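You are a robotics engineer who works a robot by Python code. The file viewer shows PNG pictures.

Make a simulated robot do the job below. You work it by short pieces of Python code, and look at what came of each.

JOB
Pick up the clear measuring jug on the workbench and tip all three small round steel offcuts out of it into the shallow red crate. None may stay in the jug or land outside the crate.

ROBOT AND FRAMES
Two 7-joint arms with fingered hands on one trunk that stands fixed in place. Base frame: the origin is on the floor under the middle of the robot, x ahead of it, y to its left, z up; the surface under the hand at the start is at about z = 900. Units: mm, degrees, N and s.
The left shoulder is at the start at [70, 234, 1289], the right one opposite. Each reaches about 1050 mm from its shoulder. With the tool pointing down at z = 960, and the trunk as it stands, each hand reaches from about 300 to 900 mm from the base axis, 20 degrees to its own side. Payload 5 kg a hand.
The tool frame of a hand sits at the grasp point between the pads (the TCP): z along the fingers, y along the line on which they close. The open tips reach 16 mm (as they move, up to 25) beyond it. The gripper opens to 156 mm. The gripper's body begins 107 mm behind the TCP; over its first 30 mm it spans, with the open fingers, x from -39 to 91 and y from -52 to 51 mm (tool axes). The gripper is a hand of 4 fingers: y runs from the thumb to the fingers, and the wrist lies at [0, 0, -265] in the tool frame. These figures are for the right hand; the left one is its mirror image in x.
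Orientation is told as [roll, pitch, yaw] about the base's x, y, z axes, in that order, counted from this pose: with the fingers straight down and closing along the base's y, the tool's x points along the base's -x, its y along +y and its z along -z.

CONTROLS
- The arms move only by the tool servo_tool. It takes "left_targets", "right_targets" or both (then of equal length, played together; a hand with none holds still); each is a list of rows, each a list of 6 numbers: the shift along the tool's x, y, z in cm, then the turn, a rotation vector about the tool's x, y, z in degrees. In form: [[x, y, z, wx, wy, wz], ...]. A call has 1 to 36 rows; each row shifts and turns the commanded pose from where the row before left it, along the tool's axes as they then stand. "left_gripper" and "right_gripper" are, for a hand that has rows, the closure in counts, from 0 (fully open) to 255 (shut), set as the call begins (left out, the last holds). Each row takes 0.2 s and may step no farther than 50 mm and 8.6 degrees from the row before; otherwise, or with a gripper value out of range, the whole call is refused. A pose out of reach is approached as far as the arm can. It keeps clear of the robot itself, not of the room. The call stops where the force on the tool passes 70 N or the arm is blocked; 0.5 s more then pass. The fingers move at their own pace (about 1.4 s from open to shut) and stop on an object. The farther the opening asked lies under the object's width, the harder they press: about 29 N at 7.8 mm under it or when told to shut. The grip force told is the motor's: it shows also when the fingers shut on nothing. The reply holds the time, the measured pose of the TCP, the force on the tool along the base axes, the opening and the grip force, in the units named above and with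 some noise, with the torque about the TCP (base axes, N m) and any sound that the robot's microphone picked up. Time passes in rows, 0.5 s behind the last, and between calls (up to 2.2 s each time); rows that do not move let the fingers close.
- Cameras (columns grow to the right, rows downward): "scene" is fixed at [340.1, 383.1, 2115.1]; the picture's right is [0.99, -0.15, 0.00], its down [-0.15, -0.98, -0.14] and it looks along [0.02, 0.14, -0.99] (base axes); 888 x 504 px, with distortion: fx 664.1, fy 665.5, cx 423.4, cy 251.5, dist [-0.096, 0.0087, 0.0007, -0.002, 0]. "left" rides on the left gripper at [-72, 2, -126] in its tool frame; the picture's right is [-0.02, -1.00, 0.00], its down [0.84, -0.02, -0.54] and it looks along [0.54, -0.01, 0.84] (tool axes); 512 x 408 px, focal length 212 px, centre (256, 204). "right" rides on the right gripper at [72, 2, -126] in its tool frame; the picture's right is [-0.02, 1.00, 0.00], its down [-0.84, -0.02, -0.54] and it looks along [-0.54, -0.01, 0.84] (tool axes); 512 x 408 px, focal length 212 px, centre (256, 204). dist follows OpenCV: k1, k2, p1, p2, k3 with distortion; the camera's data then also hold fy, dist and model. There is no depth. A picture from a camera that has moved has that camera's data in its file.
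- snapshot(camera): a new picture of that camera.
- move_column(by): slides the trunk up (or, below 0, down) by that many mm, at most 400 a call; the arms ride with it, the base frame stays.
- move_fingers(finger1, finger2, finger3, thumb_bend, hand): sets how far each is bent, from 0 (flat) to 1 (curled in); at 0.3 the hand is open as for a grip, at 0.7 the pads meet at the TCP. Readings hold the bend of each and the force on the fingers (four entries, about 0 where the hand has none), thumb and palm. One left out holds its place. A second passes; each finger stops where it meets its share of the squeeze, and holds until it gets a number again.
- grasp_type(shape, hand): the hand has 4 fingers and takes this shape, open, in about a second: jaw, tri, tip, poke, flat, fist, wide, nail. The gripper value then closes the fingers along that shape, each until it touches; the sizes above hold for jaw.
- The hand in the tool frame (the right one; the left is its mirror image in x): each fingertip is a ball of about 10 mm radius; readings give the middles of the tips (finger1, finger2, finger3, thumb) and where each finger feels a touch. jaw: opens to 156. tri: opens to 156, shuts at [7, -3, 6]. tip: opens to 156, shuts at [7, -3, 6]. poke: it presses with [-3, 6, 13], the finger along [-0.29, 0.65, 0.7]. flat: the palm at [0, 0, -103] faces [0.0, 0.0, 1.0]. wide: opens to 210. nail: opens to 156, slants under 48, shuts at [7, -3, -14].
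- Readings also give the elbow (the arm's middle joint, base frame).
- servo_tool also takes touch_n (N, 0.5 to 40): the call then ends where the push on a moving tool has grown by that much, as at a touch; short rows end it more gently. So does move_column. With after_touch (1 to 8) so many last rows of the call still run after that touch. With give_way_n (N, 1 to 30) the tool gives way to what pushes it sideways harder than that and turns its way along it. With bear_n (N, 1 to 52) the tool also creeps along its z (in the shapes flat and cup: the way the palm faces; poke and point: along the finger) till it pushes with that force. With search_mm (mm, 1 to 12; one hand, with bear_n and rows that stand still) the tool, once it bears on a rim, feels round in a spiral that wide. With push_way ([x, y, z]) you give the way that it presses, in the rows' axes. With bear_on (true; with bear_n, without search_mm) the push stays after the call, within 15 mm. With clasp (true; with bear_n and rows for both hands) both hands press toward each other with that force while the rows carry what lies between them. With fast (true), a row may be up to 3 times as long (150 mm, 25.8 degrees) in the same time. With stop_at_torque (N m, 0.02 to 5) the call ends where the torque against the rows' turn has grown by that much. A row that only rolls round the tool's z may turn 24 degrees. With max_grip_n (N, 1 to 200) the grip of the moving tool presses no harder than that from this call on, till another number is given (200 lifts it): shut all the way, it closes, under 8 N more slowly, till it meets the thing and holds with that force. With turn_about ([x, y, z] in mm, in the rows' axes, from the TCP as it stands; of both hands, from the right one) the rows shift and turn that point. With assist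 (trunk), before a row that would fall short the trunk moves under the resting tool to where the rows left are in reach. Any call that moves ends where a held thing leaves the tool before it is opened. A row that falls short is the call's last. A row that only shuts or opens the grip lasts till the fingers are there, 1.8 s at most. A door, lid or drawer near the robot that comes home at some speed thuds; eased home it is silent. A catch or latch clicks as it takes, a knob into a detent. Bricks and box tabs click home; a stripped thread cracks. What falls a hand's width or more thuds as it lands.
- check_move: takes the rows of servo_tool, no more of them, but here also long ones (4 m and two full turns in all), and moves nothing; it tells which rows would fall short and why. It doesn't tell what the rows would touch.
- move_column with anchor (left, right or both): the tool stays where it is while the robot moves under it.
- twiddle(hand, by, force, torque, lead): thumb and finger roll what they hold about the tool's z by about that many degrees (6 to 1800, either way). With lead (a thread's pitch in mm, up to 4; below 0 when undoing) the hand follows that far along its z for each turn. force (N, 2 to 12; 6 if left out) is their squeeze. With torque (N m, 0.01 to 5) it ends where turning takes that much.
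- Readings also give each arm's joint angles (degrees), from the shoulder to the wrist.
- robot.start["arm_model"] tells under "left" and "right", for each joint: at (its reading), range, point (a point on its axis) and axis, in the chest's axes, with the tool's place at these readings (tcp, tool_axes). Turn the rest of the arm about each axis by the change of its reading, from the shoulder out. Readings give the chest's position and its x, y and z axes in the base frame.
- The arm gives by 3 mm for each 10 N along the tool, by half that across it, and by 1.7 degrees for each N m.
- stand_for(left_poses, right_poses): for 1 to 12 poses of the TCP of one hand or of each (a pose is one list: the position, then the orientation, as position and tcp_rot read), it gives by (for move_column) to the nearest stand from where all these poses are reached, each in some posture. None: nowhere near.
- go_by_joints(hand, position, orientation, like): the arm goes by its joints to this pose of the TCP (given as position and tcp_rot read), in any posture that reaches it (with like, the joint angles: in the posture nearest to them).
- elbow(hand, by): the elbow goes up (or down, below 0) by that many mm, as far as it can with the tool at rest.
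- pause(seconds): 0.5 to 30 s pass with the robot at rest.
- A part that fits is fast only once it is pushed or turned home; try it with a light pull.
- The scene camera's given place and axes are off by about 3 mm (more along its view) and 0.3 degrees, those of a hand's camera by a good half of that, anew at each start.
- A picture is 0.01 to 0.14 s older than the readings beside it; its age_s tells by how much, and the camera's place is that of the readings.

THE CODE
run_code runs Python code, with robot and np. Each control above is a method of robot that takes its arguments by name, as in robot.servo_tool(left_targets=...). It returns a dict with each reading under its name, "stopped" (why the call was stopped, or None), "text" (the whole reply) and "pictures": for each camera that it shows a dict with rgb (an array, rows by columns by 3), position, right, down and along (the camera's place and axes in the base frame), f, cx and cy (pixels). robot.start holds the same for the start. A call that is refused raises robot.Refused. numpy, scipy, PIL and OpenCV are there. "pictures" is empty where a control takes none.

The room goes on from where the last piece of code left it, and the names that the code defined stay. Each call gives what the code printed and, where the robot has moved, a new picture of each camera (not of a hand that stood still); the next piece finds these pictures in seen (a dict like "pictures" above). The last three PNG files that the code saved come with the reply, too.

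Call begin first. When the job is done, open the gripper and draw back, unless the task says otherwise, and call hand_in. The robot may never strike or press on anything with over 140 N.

Request:
begin()

```text
The code runs in /workdir/runs/start0.
time_s: 0.0
left_position: [410.1, 596.4, 1305.6]
left_tcp_rot: [0.0, -0.1, 0.0]
left_contact_force: [-0.3, -0.4, 0.4]
left_moment: [0.0, -0.04, 0.01]
left_finger_gap: 155.8
left_grip_force: 0.1
left_shape: jaw
left_bend: [0.3, 0.3, 0.3, 0.3]
left_finger forces: [0.0, 0.0, 0.0, 0.0, 0.0, 0.1]
left_fingertips: [[-22.1, 87.7, 5.9], [21.6, 88.0, 6.0], [21.4, -88.1, 5.6], [-21.7, -88.0, 6.6]]
left_joint angles: [30.2, 123.5, -21.9, 87.7, -61.3, 102.6, -104.2]
left_elbow: [4.8, 532.9, 1464.7]
right_position: [616.9, 30.3, 1376.5]
right_tcp_rot: [0.0, -0.1, 0.1]
right_contact_force: [-0.2, 0.9, 0.7]
right_moment: [0.02, 0.03, 0.01]
right_finger_gap: 155.8
right_grip_force: 0.1
right_shape: jaw
right_bend: [0.3, 0.3, 0.3, 0.3]
right_finger forces: [0.1, 0.0, 0.0, 0.0, 0.0, 0.0]
right_fingertips: [[21.6, 87.3, 6.5], [-22.0, 86.9, 5.9], [-21.6, -87.6, 5.3], [22.1, -86.7, 5.6]]
right_joint angles: [117.4, 10.9, -83.5, 52.1, -74.5, 115.2, 136.2]
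right_elbow: [379.0, -269.6, 1450.8]
trunk travel left (down, up): [-675.0, 265.0]
chest position: [-0.0, 0.6, 1290.5]
chest axes: [[1.0, -0.0002, -0.0001], [0.0002, 1.0, -0.0002], [0.0001, 0.0002, 1.0]]
at 0 s; pictures: scene, right, left
```

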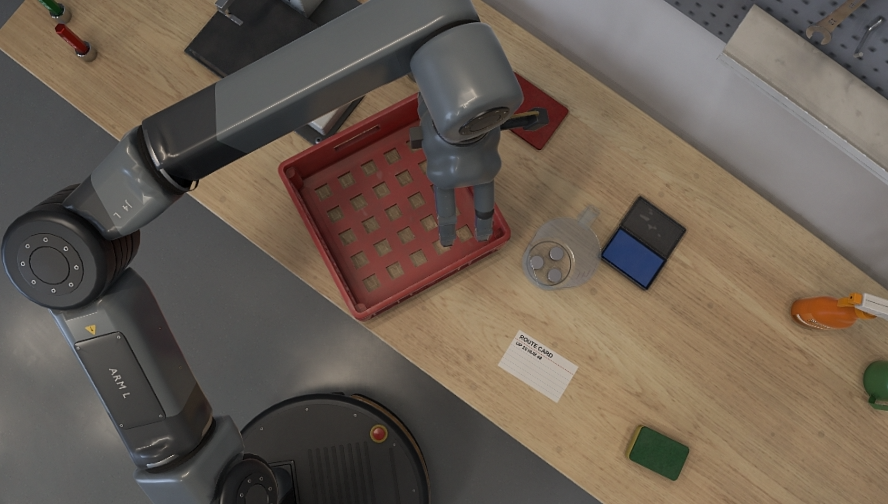

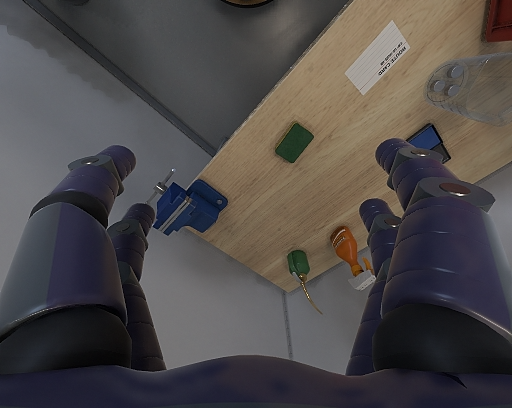

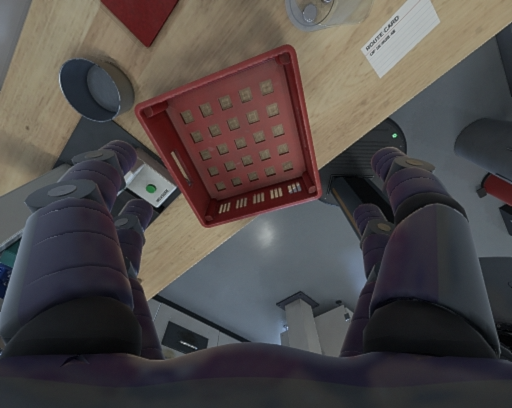

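```python
import numpy as np, cv2
from PIL import Image
print(robot.start.keys())
for k,v in robot.start['pictures'].items():
    print(k,{a:(b if a!='rgb' else b.shape) for a,b in v.items()})
print(robot.start['arm_model'])
P0=robot.start['pictures']
def crop(img,x0,y0,x1,y1,s,name):
    Image.fromarray(img[y0:y1,x0:x1]).resize(((x1-x0)*s,(y1-y0)*s),Image.LANCZOS).save(name)
crop(P0['scene']['rgb'],490,170,690,320,6,'a.png')
crop(P0['right']['rgb'],392,20,512,170,6,'b.png')
crop(P0['scene']['rgb'],260,60,560,340,4,'c.png')
```

```text
dict_keys(['stopped', 'text', 'time_s', 'left_position', 'left_tcp_rot', 'left_contact_force', 'left_moment', 'left_finger_gap', 'left_grip_force', 'left_shape', 'left_bend', 'left_finger forces', 'left_fingertips', 'left_joint angles', 'left_elbow', 'right_position', 'right_tcp_rot', 'right_contact_force', 'right_moment', 'right_finger_gap', 'right_grip_force', 'right_shape', 'right_bend', 'right_finger forces', 'right_fingertips', 'right_joint angles', 'right_elbow', 'trunk travel left (down, up)', 'chest position', 'chest axes', 'pictures', 'arm_model'])
scene {'position': array([ 340.1,  383.1, 2115.1]), 'right': array([ 0.9884, -0.1522,  0.    ]), 'down': array([-0.1507, -0.9784, -0.1417]), 'along': array([ 0.0216,  0.1401, -0.9899]), 'f': 664.1, 'cx': 423.4, 'cy': 251.5, 'fy': 665.5, 'dist': array([-0.096 ,  0.0087,  0.0007, -0.002 ,  0.    ]), 'model': 'radial', 'age_s': 0.089, 'rgb': (504, 888, 3)}
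right {'position': array([ 543.3,   32.5, 1503.1]), 'right': array([0.0248, 0.9997, 0.001 ]), 'down': array([ 0.8389, -0.0213,  0.5438]), 'along': array([ 0.5436, -0.0127, -0.8392]), 'f': 211.6, 'cx': 256.0, 'cy': 204.0, 'age_s': 0.079, 'rgb': (408, 512, 3)}
left {'position': array([ 483.1,  599. , 1431.7]), 'right': array([ 0.0229, -0.9997,  0.0014]), 'down': array([-0.8389, -0.0184,  0.5441]), 'along': array([-0.5439, -0.0136, -0.839 ]), 'f': 211.6, 'cx': 256.0, 'cy': 204.0, 'age_s': 0.107, 'rgb': (408, 512, 3)}
{'left': {'at': [30.22, 123.46, -21.89, 87.68, -61.35, 102.55, -104.21], 'range': [[-66.0, 170.0], [-23.0, 147.0], [-147.0, 147.0], [2.0, 144.0], [-164.0, 164.0], [-115.0, 115.0], [-172.0, 172.0]], 'point': [[69.8, 156.7, 0.1], [69.8, 233.3, 0.1], [40.6, 321.2, 50.4], [3.7, 533.1, 174.1], [121.3, 592.6, 218.9], [409.9, 595.5, 281.4], [409.9, 595.5, 226.4]], 'axis': [[0.0, -1.0, -0.0002], [0.864, -0.0001, 0.5034], [0.2776, -0.8341, -0.4766], [0.0676, 0.5118, -0.8564], [-0.9463, -0.2391, -0.2176], [-0.245, 0.9695, 0.0002], [-0.0002, -0.0003, 1.0]], 'slides': [False, False, False, False, False, False, False], 'tcp': [409.9, 595.6, 16.8], 'tool_axes': [[-1.0, 0.0004, -0.0002], [0.0004, 1.0, 0.0003], [0.0002, 0.0003, -1.0]]}, 'right': {'at': [117.37, 10.93, -83.47, 52.12, -74.55, 115.16, 136.24], 'range': [[-66.0, 170.0], [-23.0, 147.0], [-147.0, 147.0], [2.0, 144.0], [-164.0, 164.0], [-115.0, 115.0], [-172.0, 172.0]], 'point': [[69.8, -157.3, 0.1], [69.8, -233.9, 0.0], [161.7, -253.9, 47.6], [380.0, -268.5, 164.9], [484.9, -204.7, 230.3], [615.8, 30.0, 352.6], [615.8, 30.0, 297.6]], 'axis': [[0.0, -1.0, -0.0002], [0.4599, 0.0002, -0.888], [0.8718, -0.1897, 0.4515], [-0.4761, -0.1119, 0.8723], [0.626, 0.6535, 0.4255], [-0.7221, 0.6918, 0.0], [0.0002, 0.0003, -1.0]],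 'slides': [False, False, False, False, False, False, False], 'tcp': [615.9, 30.0, 88.0], 'tool_axes': [[-1.0, 0.0002, -0.0002], [0.0002, 1.0, 0.0003], [0.0002, 0.0003, -1.0]]}}
at 0 s; pictures: a.png, b.png, c.png
```

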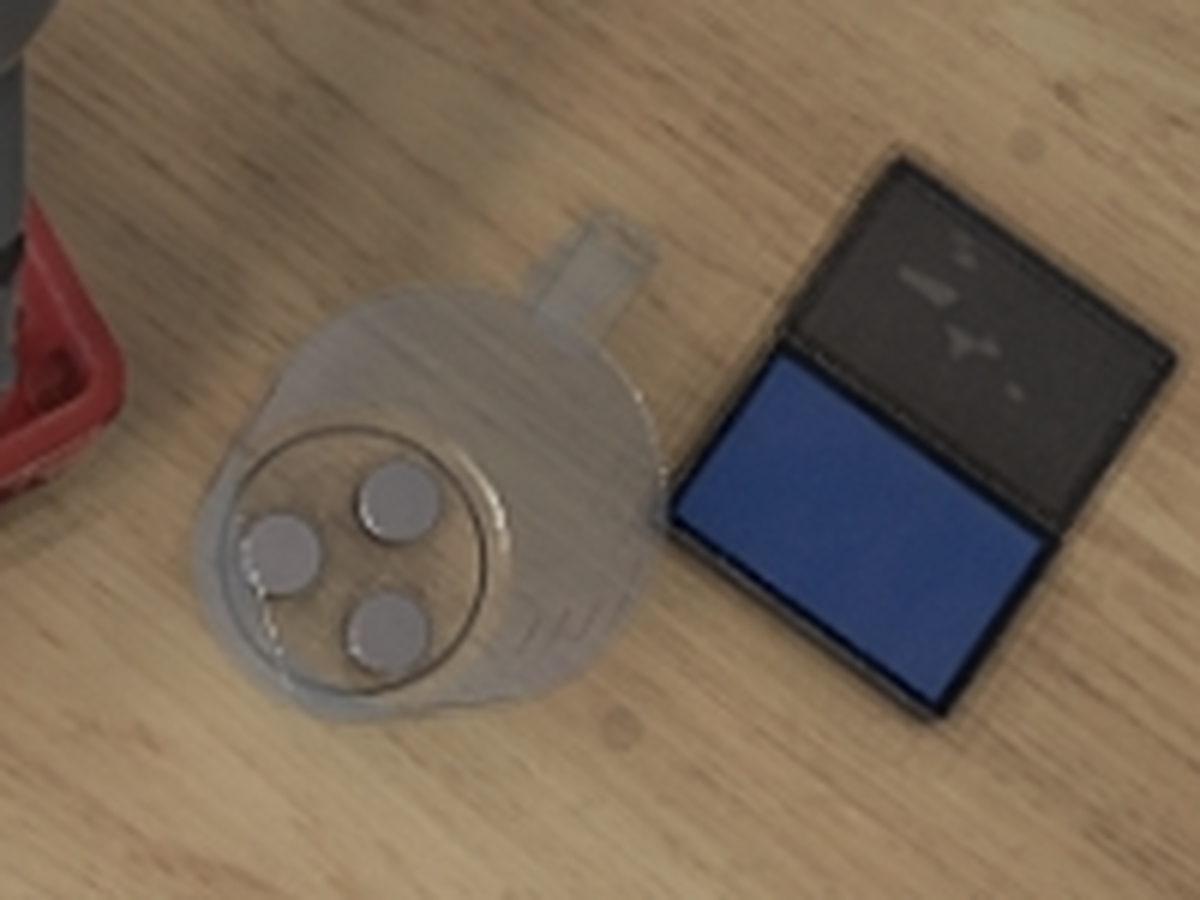

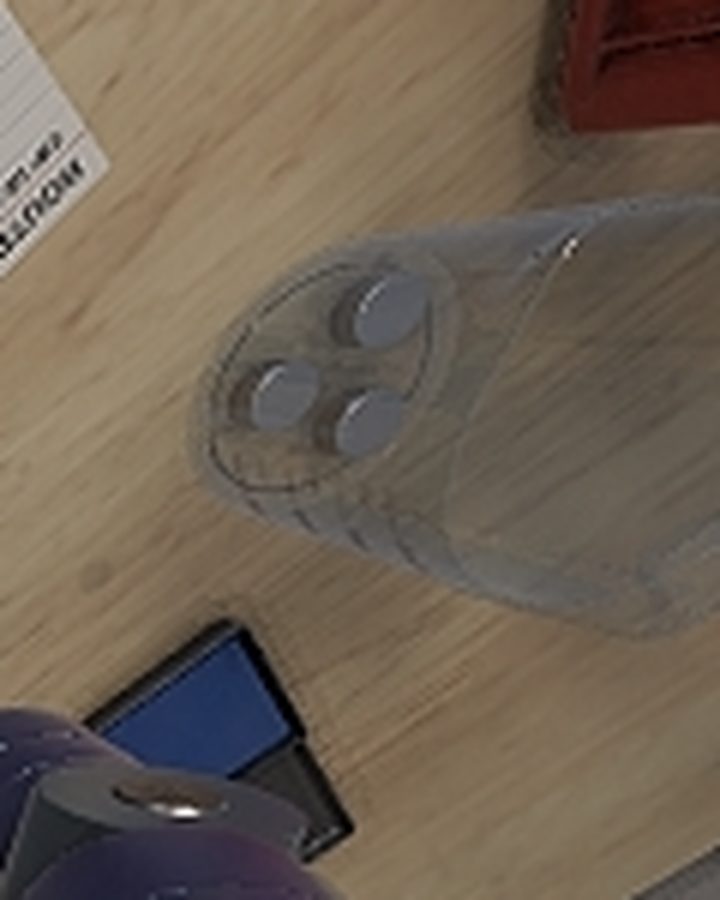

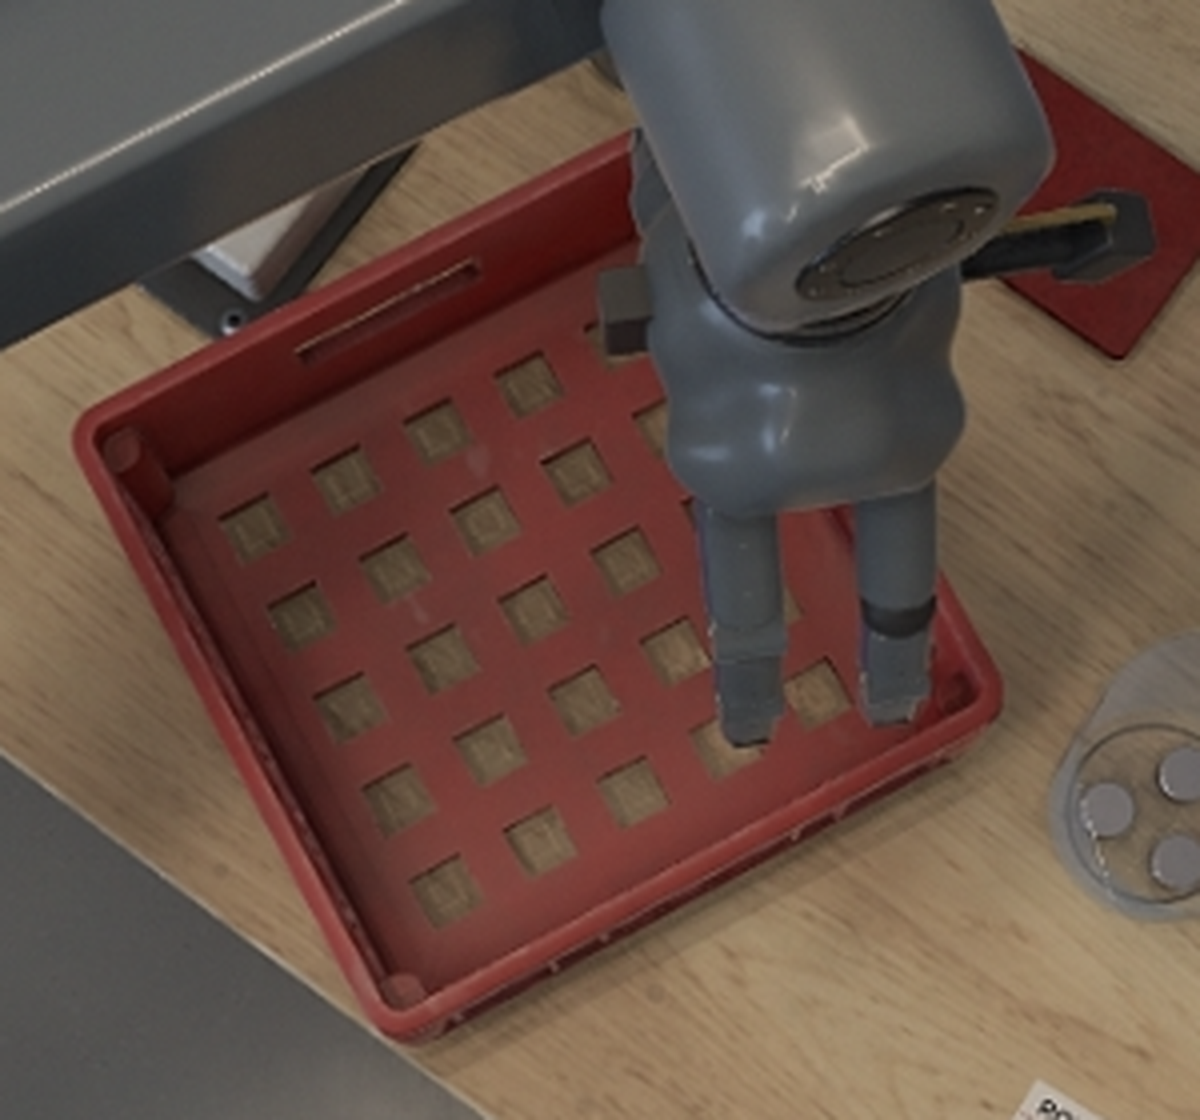

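```python
from scipy.spatial.transform import Rotation as Rot
def ray(c,u,v):
    K=np.array([[c['f'],0,c['cx']],[0,c.get('fy',c['f']),c['cy']],[0,0,1]])
    d=np.array(c.get('dist',np.zeros(5)),float)
    p=cv2.undistortPoints(np.array([[[u,v]]],float),K,d)[0,0]
    r=p[0]*np.array(c['right'])+p[1]*np.array(c['down'])+np.array(c['along'])
    return np.array(c['position'],float),r/np.linalg.norm(r)
def onz(c,u,v,z):
    o,r=ray(c,u,v); return o+r*(z-o[2])/r[2]
def proj(c,P):
    P=np.atleast_2d(np.array(P,float))-c['position']
    X=np.stack([P@c['right'],P@c['down'],P@c['along']],1)
    K=np.array([[c['f'],0,c['cx']],[0,c.get('fy',c['f']),c['cy']],[0,0,1]])
    d=np.array(c.get('dist',np.zeros(5)),float)
    return cv2.projectPoints(X,np.zeros(3),np.zeros(3),K,d)[0][:,0]
def tri(*obs):
    A=np.zeros((3,3));b=np.zeros(3);rs=[]
    for c,u,v in obs:
        o,r=ray(c,u,v);M=np.eye(3)-np.outer(r,r);A+=M;b+=M@o;rs.append((o,M))
    p=np.linalg.solve(A,b)
    return p.round(1),[round(float(np.linalg.norm(M@(p-o))),1) for o,M in rs]
S,Rr,L=P0['scene'],P0['right'],P0['left']
np.set_printoptions(suppress=True,precision=1)
# card corners
print('card',tri((S,519.5,330),(Rr,410,47),(L,361.5,48)))
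print('card',tri((S,578,367),(Rr,363,95.5),(L,381,78)))
print('card',tri((S,519.5,330),(L,361.5,48)))
print('card',tri((S,519.5,330),(Rr,410,47)))
print('card',tri((S,578,367),(Rr,363,95.5)))
print('card',tri((S,498.5,365),(L,381,78)))
print('card',tri((S,498.5,365),(Rr,392,20)))
print('disc',tri((S,490+281/6,170+553/6),(Rr,392+392/6,20+308/6)))
print('disc',tri((S,490+399/6,170+500/6),(Rr,392+370/6,20+422/6)))
print('disc',tri((S,490+388/6,170+631/6),(Rr,392+286/6,20+395/6)))
print('crate',tri((S,279,167),(L,205,226)))
print('crate',tri((S,361,318),(L,320,197)))
print('crate',tri((S,510,235),(L,293,46)))
crop(L['rgb'],120,0,400,240,4,'a.png')
```

```text
card (array([517.1, 385.9, 903.1]), [0.5, 3.2, 2.7])
card (array([561.4, 311.5, 920.2]), [46.0, 50.3, 95.1])
card (array([519. , 385.5, 900.3]), [1.0, 1.0])
card (array([515.6, 385.2, 904.9]), [1.7, 1.7])
card (array([611.4, 303.1, 903.2]), [0.5, 0.5])
card (array([469.2, 329.7, 904.1]), [0.1, 0.1])
card (array([467.4, 329. , 905. ]), [1.8, 1.8])
disc (array([565.1, 500.8, 923.7]), [1.6, 1.6])
disc (array([604. , 511.4, 923.2]), [1.2, 1.2])
disc (array([593.4, 472.6, 923.9]), [1.2, 1.2])
crate (array([ 141.4,  720.8, 1011.8]), [0.9, 0.9])
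crate (array([ 244.1,  447.1, 1025.7]), [3.4, 3.4])
crate (array([ 510.9,  542.4, 1027.4]), [0.3, 0.3])
at 0 s; pictures: a.png
```

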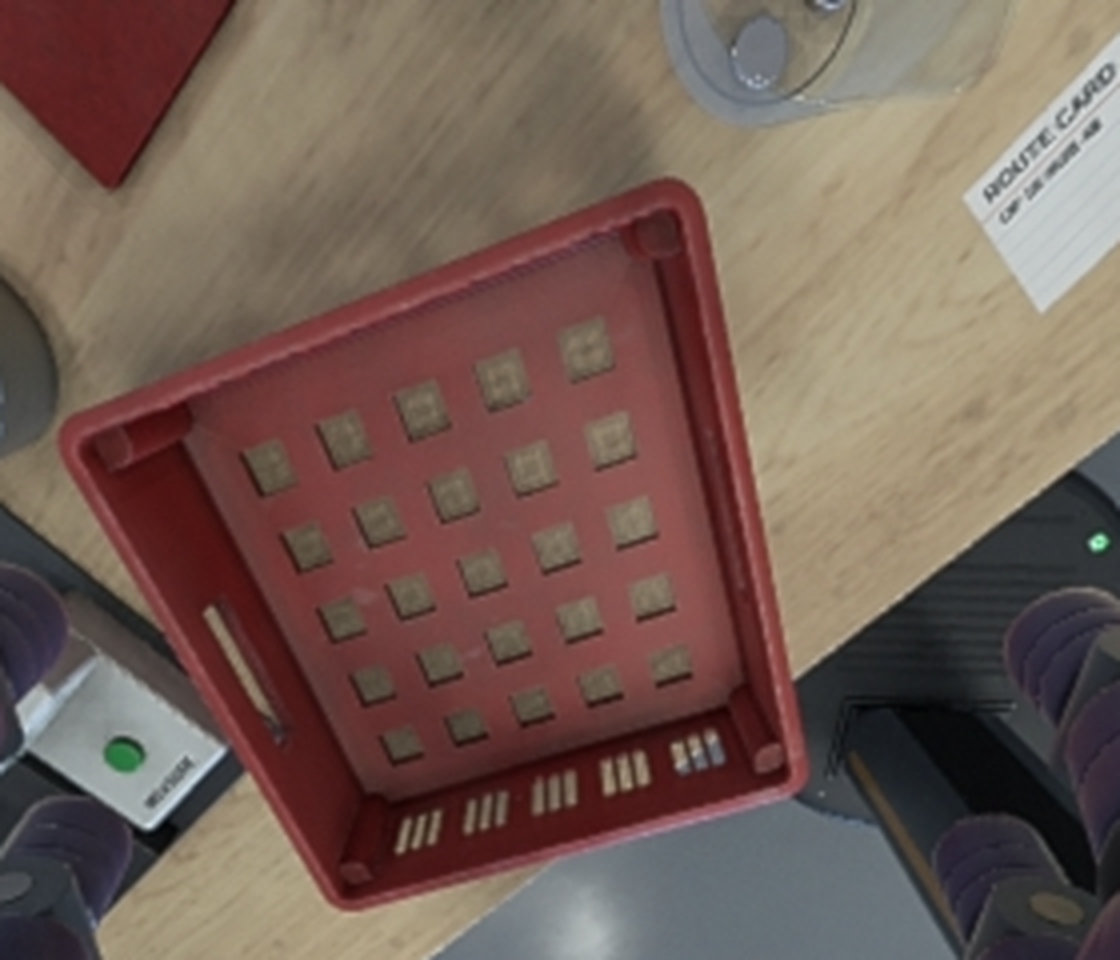

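```python
from scipy.optimize import least_squares
R0=np.diag([-1.,1,-1])
def rpy2R(r): return Rot.from_euler('xyz',r,degrees=True).as_matrix()@R0
def R2rpy(R): return Rot.from_matrix(R@R0.T).as_euler('xyz',degrees=True)
AM=robot.start['arm_model']
def fk(hand,q,chest=(0,0.6,1290.5),allp=False):
    m=AM[hand];R=np.eye(3);t=np.zeros(3);pts=[]
    for i in range(7):
        a=np.array(m['axis'][i]);a=a/np.linalg.norm(a);p=np.array(m['point'][i])
        pts.append(R@p+t+chest)
        Ri=Rot.from_rotvec(a*np.radians(q[i]-m['at'][i])).as_matrix()
        t=t+R@(p-Ri@p);R=R@Ri
    P=R@np.array(m['tcp'])+t+chest; RR=R@np.array(m['tool_axes']).T
    return (P,RR,np.array(pts)) if allp else (P,RR)
def ik(hand,P,R,q0,chest=(0,0.6,1290.5),w=0.02,margin=3):
    rg=np.array(AM[hand]['range']);lo=rg[:,0]+margin;hi=rg[:,1]-margin
    q0=np.clip(q0,lo+1e-3,hi-1e-3)
    def f(q):
        p,r=fk(hand,q,chest)
        return np.r_[p-P,np.degrees(Rot.from_matrix(r@R.T).as_rotvec())*4,w*(q-q0)]
    s=least_squares(f,q0,bounds=(lo,hi),max_nfev=60)
    return s.x,np.linalg.norm(s.fun[:3]),np.linalg.norm(s.fun[3:6])/4
def toolR(hand,az,pitch):
    a=np.radians(az);p=np.radians(pitch)
    z=np.array([np.cos(a)*np.cos(p),np.sin(a)*np.cos(p),-np.sin(p)])
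    up=np.array([np.cos(a)*np.sin(p),np.sin(a)*np.sin(p),np.cos(p)])
    x=up if hand=='right' else -up
    return np.stack([x,np.cross(z,x),z],1)
def circ(c,r,z,n=90):
    t=np.linspace(0,2*np.pi,n);return np.stack([c[0]+r*np.cos(t),c[1]+r*np.sin(t),z+0*t],1)
def overlay(c,curves,box,s,name):
    x0,y0,x1,y1=box
    im=np.array(Image.fromarray(c['rgb'][y0:y1,x0:x1]).resize(((x1-x0)*s,(y1-y0)*s),Image.LANCZOS))
    for cu in curves:
        p=(proj(c,cu)+0.5-[x0,y0])*s
        for q in p:
            if abs(q).max()<1e4: cv2.circle(im,(int(q[0]),int(q[1])),1,(0,255,0),-1)
    Image.fromarray(im).save(name)
J=(587,493)
cv=[circ(J,44,903),circ(J,57,1035)]
overlay(S,cv,(490,170,690,320),6,'a.png')
overlay(Rr,cv,(392,20,512,170),6,'b.png')
for h in('left','right'):
    print(fk(h,AM[h]['at'],allp=True))
```

```text
(array([ 409.9,  596.2, 1307.3]), array([[-1.,  0.,  0.],
       [ 0.,  1.,  0.],
       [-0.,  0., -1.]]), array([[  69.8,  157.3, 1290.6],
       [  69.8,  233.9, 1290.6],
       [  40.6,  321.8, 1340.9],
       [   3.7,  533.7, 1464.6],
       [ 121.3,  593.2, 1509.4],
       [ 409.9,  596.1, 1571.9],
       [ 409.9,  596.1, 1516.9]]))
(array([ 615.9,   30.6, 1378.5]), array([[-1.,  0.,  0.],
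       [ 0.,  1.,  0.],
       [-0.,  0., -1.]]), array([[  69.8, -156.7, 1290.6],
       [  69.8, -233.3, 1290.5],
       [ 161.7, -253.3, 1338.1],
       [ 380. , -267.9, 1455.4],
       [ 484.9, -204.1, 1520.8],
       [ 615.8,   30.6, 1643.1],
       [ 615.8,   30.6, 1588.1]]))
at 0 s; pictures: a.png, b.png
```

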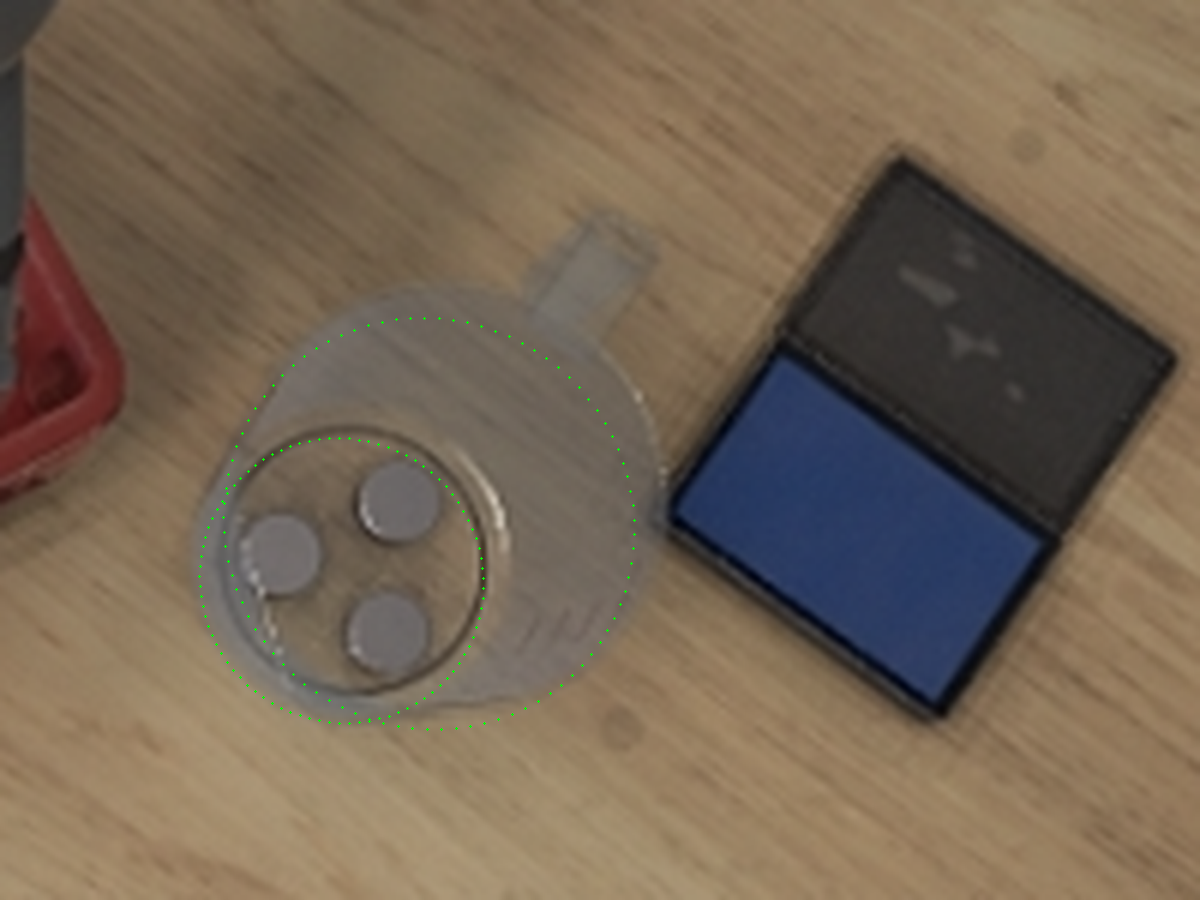

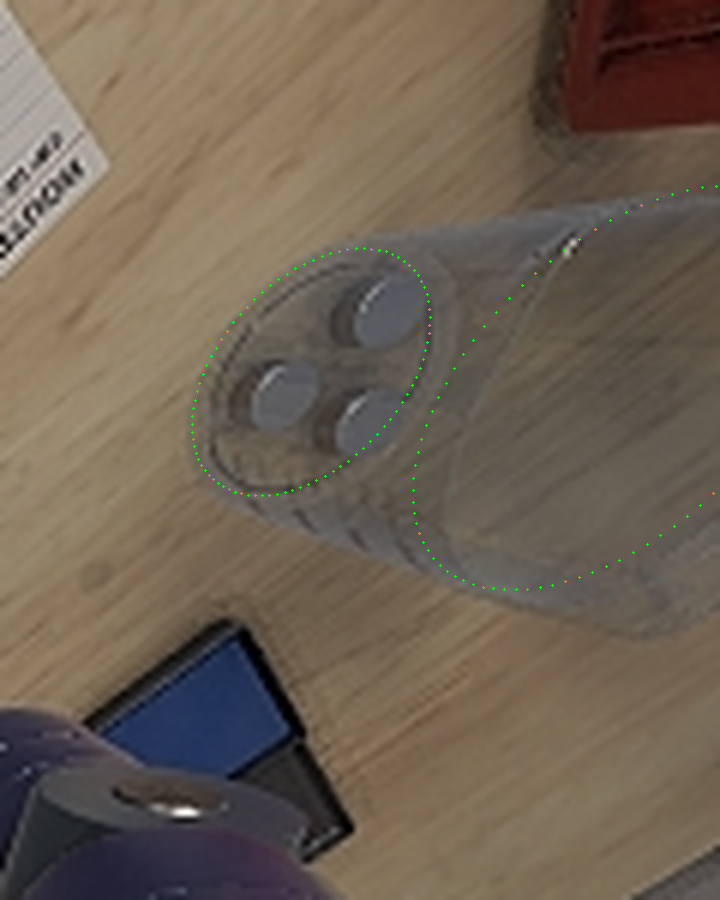

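```python
last=dict(robot.start)
def upd(r):
    global last
    for k,v in r.items():
        if k!='pictures': last[k]=v
    return r
def pose(h): return np.array(last[h+'_position'],float),rpy2R(last[h+'_tcp_rot'])
def rows_to(p0,Ra,p1,Rb,step=25,ang=5):
    rv=Rot.from_matrix(Ra.T@Rb).as_rotvec()
    n=int(max(1,np.ceil(np.linalg.norm(p1-p0)/step),np.ceil(np.degrees(np.linalg.norm(rv))/ang)))
    return [(p0+(p1-p0)*(i+1)/n,Ra@Rot.from_rotvec(rv*(i+1)/n).as_matrix()) for i in range(n)]
def mkrows(p,R,poses):
    out=[]
    for p1,R1 in poses:
        out.append([float(x) for x in np.r_[R.T@(p1-p)/10,np.degrees(Rot.from_matrix(R.T@R1).as_rotvec())]]);p,R=p1,R1
    return out
def show(r,h):
    print('stopped',r['stopped'],'t',r.get('time_s'))
    for k in('position','tcp_rot','contact_force','moment','finger_gap','grip_force','finger forces','joint angles','elbow'):
        print(' ',k,r.get(h+'_'+k))
    print('  chest',r.get('chest position'))
    for l in r['text'].split('\n'):
        if not l.startswith(('left_','right_','time_s','chest','trunk travel')): print('  >',l)
def move(h,P,R=None,step=25,ang=5,quiet=False,**kw):
    p0,Ra=pose(h)
    if R is None:R=Ra
    rows=mkrows(p0,Ra,rows_to(p0,Ra,np.array(P,float),R,step,ang))
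    for i in range(0,len(rows),36):
        r=upd(robot.servo_tool(**{h+'_targets':rows[i:i+36]},**kw))
        if r['stopped']:break
    if not quiet: show(r,h)
    return r
for u,v in[(490,0),(888,290),(0,48),(600,500)]: print(onz(S,u,v,902))
for z in(1100,1200,1300):print(z,onz(S,722,55,z),onz(S,888,170,z))
r=move('left',[630,480,1305],R0)
```

```text
[ 574.2 1032.   902. ]
[1243.9  344.3  902. ]
[-418.7 1098.   902. ]
[611.   64.2 902. ]
1100 [ 905.1  777.4 1100. ] [1148.7  544.5 1100. ]
1200 [ 849.4  738.6 1200. ] [1069.1  528.6 1200. ]
1300 [ 793.7  699.7 1300. ] [ 989.4  512.7 1300. ]
stopped None t 2.6
  position [629.6, 480.5, 1306.4]
  tcp_rot [0.0, -0.1, 0.0]
  contact_force [0.4, 0.4, 0.6]
  moment [-0.01, 0.01, 0.01]
  finger_gap 155.8
  grip_force 0.0
  finger forces [0.1, 0.0, 0.0, 0.0, 0.0, 0.0]
  joint angles [-24.3, 137.8, 13.4, 63.7, -43.8, 94.0, -98.3]
  elbow [209.2, 463.0, 1518.0]
  chest [0.1, 0.2, 1288.9]
  > left joints allow a turn about the tool's z of: [80.0, -270.0]
at 3 s; pictures: scene, left
```

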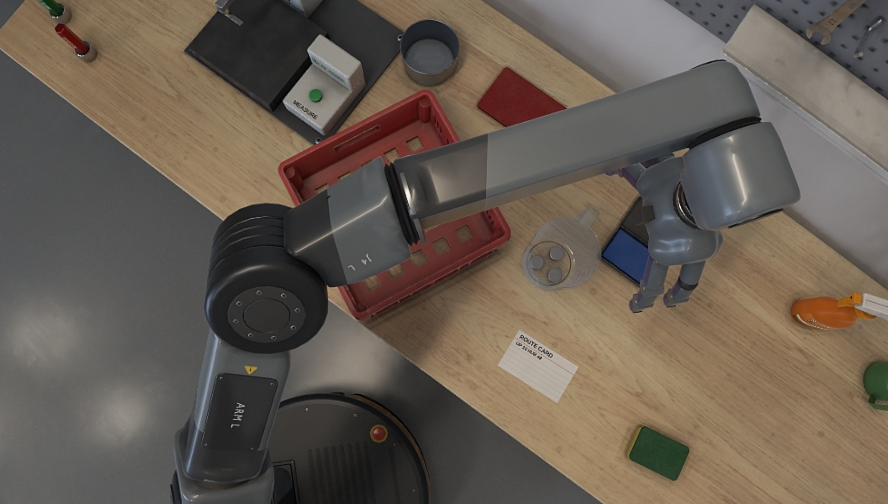

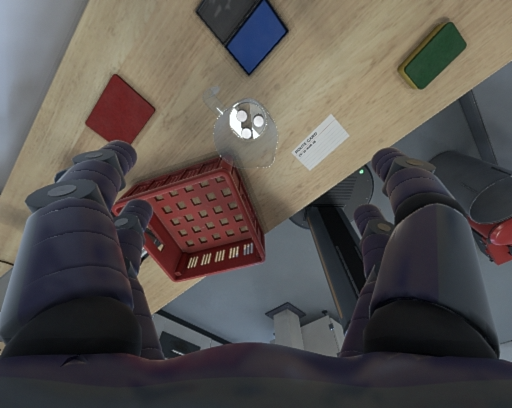

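```python
L1=seen['left'];S1=seen['scene']
r=move('left',[630,480,1150],R0)
L2=r['pictures']['left']
cv=[circ((589,494),44,903),circ((589,494),57,1050)]
overlay(L1,cv,(180,60,320,200),7,'a.png')
overlay(L2,cv,(140,60,360,280),5,'b.png')
```

```text
stopped None t 4.6
  position [629.8, 478.5, 1148.7]
  tcp_rot [0.0, -0.1, 0.0]
  contact_force [0.7, -0.3, 0.1]
  moment [0.02, -0.02, -0.02]
  finger_gap 155.8
  grip_force 0.1
  finger forces [0.0, 0.1, 0.0, 0.0, 0.0, 0.0]
  joint angles [-28.7, 130.1, 11.2, 76.6, -50.1, 78.5, -93.3]
  elbow [210.8, 497.7, 1477.7]
  chest [0.5, -0.3, 1289.0]
  > left joints allow a turn about the tool's z of: [80.0, -270.0]
Traceback (most recent call last):
  File "code5", line 4, in <module>
    L2=r['pictures']['left']
       ~~~~~~~~~~~~~^^^^^^^^
KeyError: 'left'
at 5 s; pictures: scene, left
```

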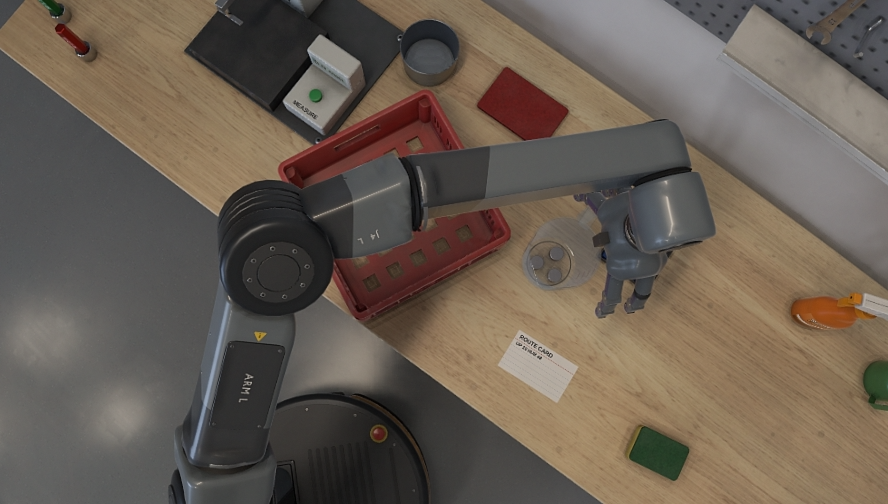

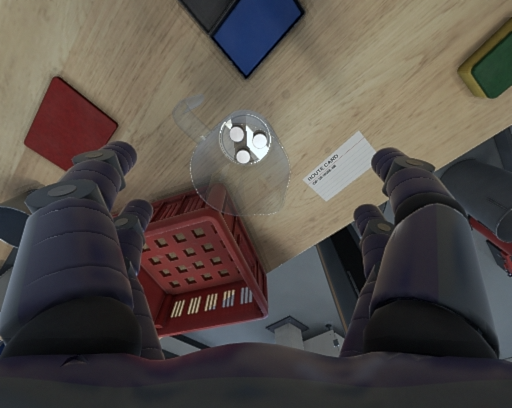

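```python
L2=seen['left'];S2=seen['scene']
cv=[circ((589,494),44,903),circ((589,494),57,1050)]
overlay(L1,cv,(180,60,320,200),7,'a.png')
overlay(L2,cv,(150,70,320,240),6,'b.png')
crop(L2['rgb'],130,170,290,340,6,'c.png')
```

```text
at 5 s; pictures: a.png, b.png, c.png
```

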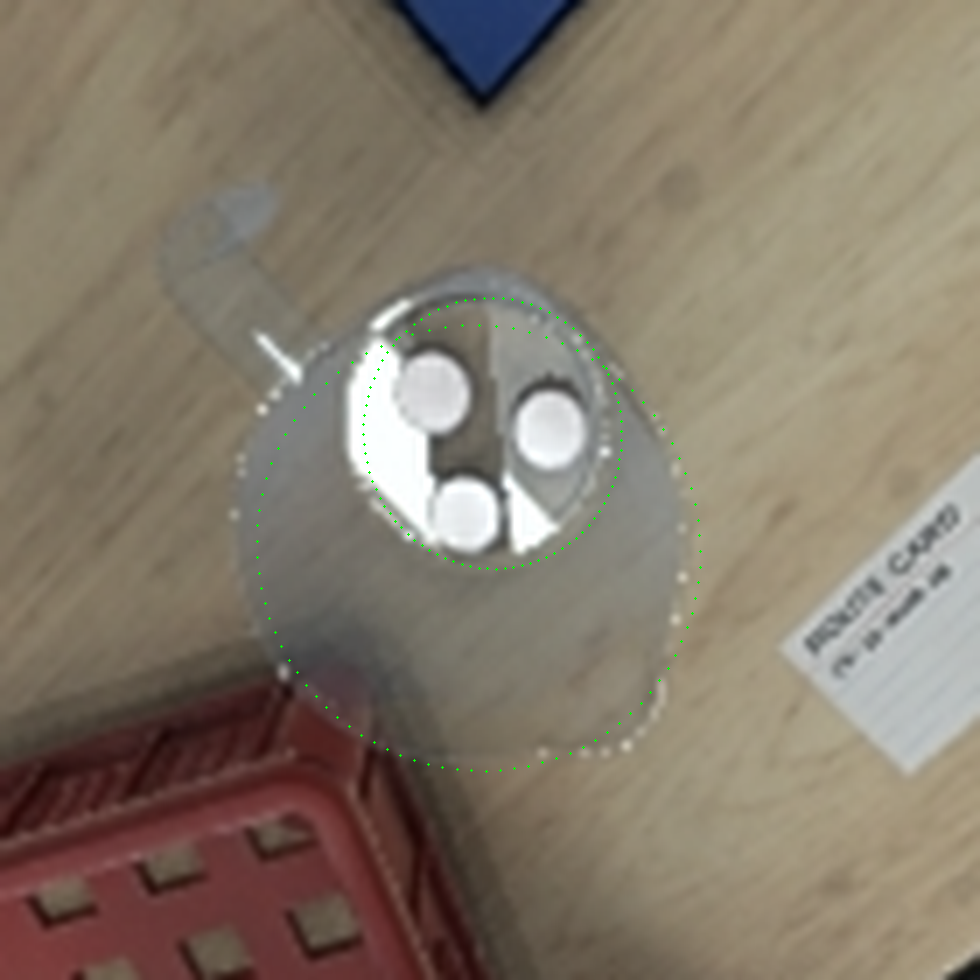

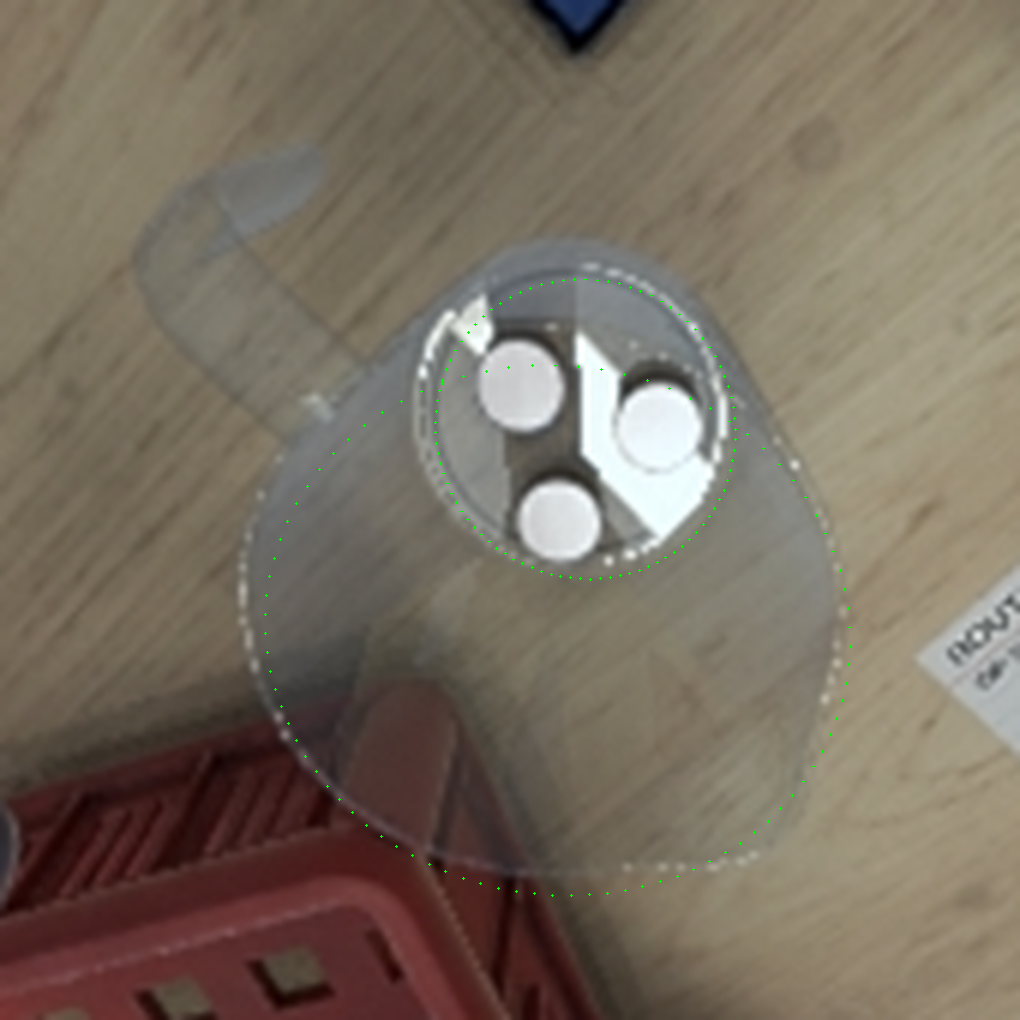

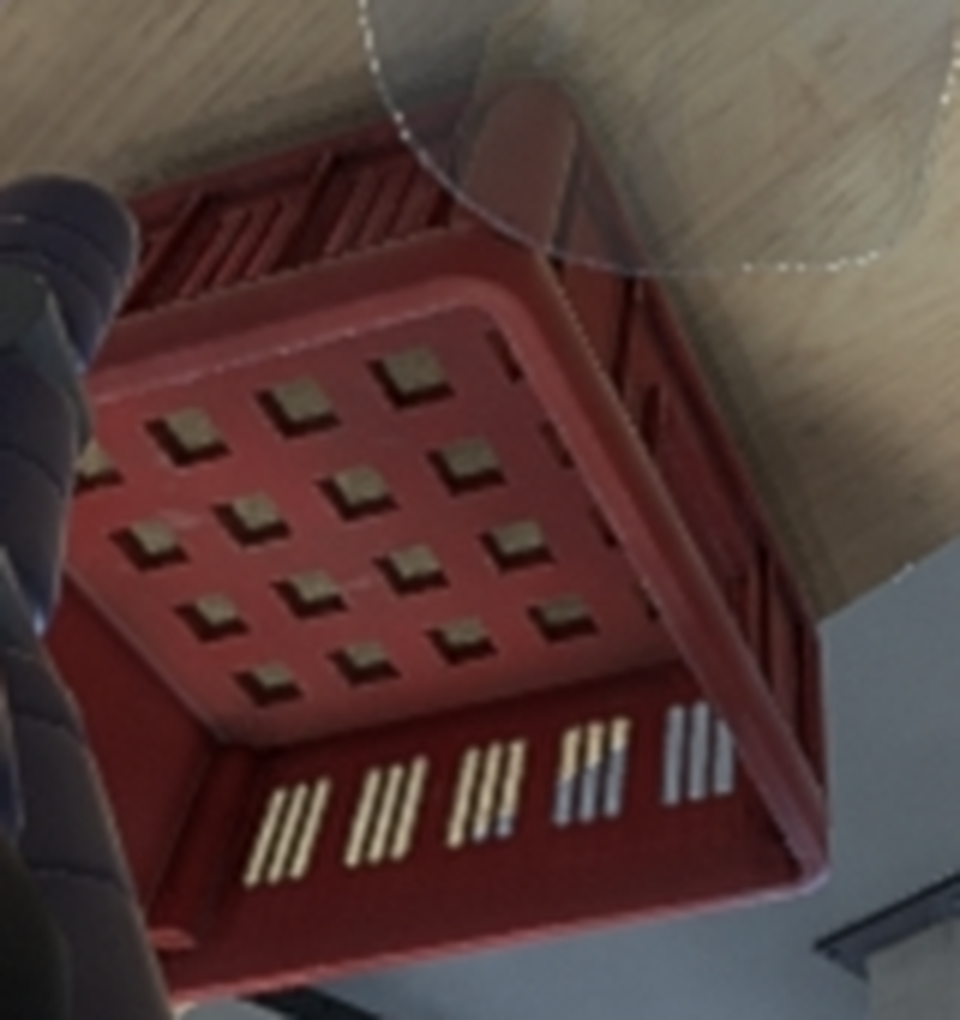

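```python
def cp(pts,x0,y0,s): return [(x0+x/s-0.5,y0+y/s-0.5) for x,y in pts]
rim=[(L2,cp([(243,595),(262,495),(281,717),(330,792),(795,465),(827,528),(841,600),(635,345),(552,327),(430,855)],150,70,6)),
     (L1,cp([(234,513),(263,408),(283,670),(676,468),(683,527),(320,345),(578,340)],180,60,7)),
     (S,cp([(440,283),(350,307),(638,397),(662,470),(640,600),(560,680),(290,365)],490,170,6))]
def f(x):
    return np.array([np.linalg.norm(onz(c,u,v,x[3])[:2]-x[:2])-x[2] for c,ps in rim for u,v in ps])
s=least_squares(f,[590,496,57,1050]);print('rim',s.x,s.fun)
base=[(L2,cp([(590,267),(680,312),(724,420),(610,560),(432,462),(423,372),(452,315)],150,70,6)),
      (S,cp([(350,427),(485,560),(355,693),(222,555),(450,470),(450,655)],490,170,6)),
      (Rr,cp([(212,430),(260,492),(432,330),(350,270),(270,320)],392,20,6))]
def g(x):
    return np.array([np.linalg.norm(onz(c,u,v,x[3])[:2]-x[:2])-x[2] for c,ps in base for u,v in ps])
s2=least_squares(g,[590,496,42,905]);print('base',s2.x,s2.fun)
zt=s.x[3]
print('spout',onz(L2,*cp([(765,850)],150,70,6)[0],zt),onz(L1,*cp([(640,738)],180,60,7)[0],zt))
print('handle',tri((L2,*cp([(160,225)],150,70,6)[0]),(S,*cp([(632,225)],490,170,6)[0])), onz(L2,*cp([(322,400)],150,70,6)[0],zt))
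print('handle end',tri((L2,*cp([(315,160)],150,70,6)[0]),(L1,*cp([(272,192)],180,60,7)[0])))
for a,b,c in[((520,385),(433,392),(399,500)),((658,426),(549,429),(388,631)),((558,521),(466,514),(281,553))]:
    print('disc',tri((L2,*cp([a],150,70,6)[0]),(L1,*cp([b],180,60,7)[0]),(S,*cp([c],490,170,6)[0])))
print('ink corner',tri((L2,246,77.5),(S,601,256.5)))
print('crate c',tri((L2,*cp([(490,285)],130,170,6)[0]),(S,*cp([(1000,700)],260,60,4)[0]),(L,*cp([(690,185)],120,0,4)[0])))
crop(S2['rgb'],260,60,560,340,4,'c.png')
```

```text
rim [ 592.7  498.3   58.3 1045.8] [-0.8 -0.7 -1.7  0.4  1.1  1.3  1.4  0.5  0.4  0.6  0.6  0.7  1.3 -0.7
 -1.4  0.2 -1.1  0.4  0.4  0.  -0.3 -0.5 -0.9 -1.4]
base [592.3 499.   42.1 903.5] [ 2.3  3.2  3.2  0.4 -0.   2.   2.4 -1.2 -1.9 -0.6 -0.7 -1.3 -0.9 -1.7
 -4.1 -0.7  0.8 -1.3]
spout [ 542.3  449.5 1045.8] [ 541.1  449.3 1045.8]
handle (array([ 662.5,  568.4, 1021.4]), [0.5, 0.5]) [ 638.   535.9 1045.8]
handle end (array([663. , 560.8, 922.3]), [0.2, 0.2])
disc (array([606.5, 513.1, 914. ]), [1.2, 0.7, 0.6])
disc (array([595.9, 474.3, 914.2]), [1.3, 1.0, 0.3])
disc (array([567.5, 502.6, 914.7]), [0.9, 0.5, 0.5])
ink corner (array([688.1, 494.8, 913.6]), [0.5, 0.5])
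crate c (array([ 511.5,  543.6, 1020.4]), [0.3, 1.0, 0.8])
at 5 s; pictures: c.png
```

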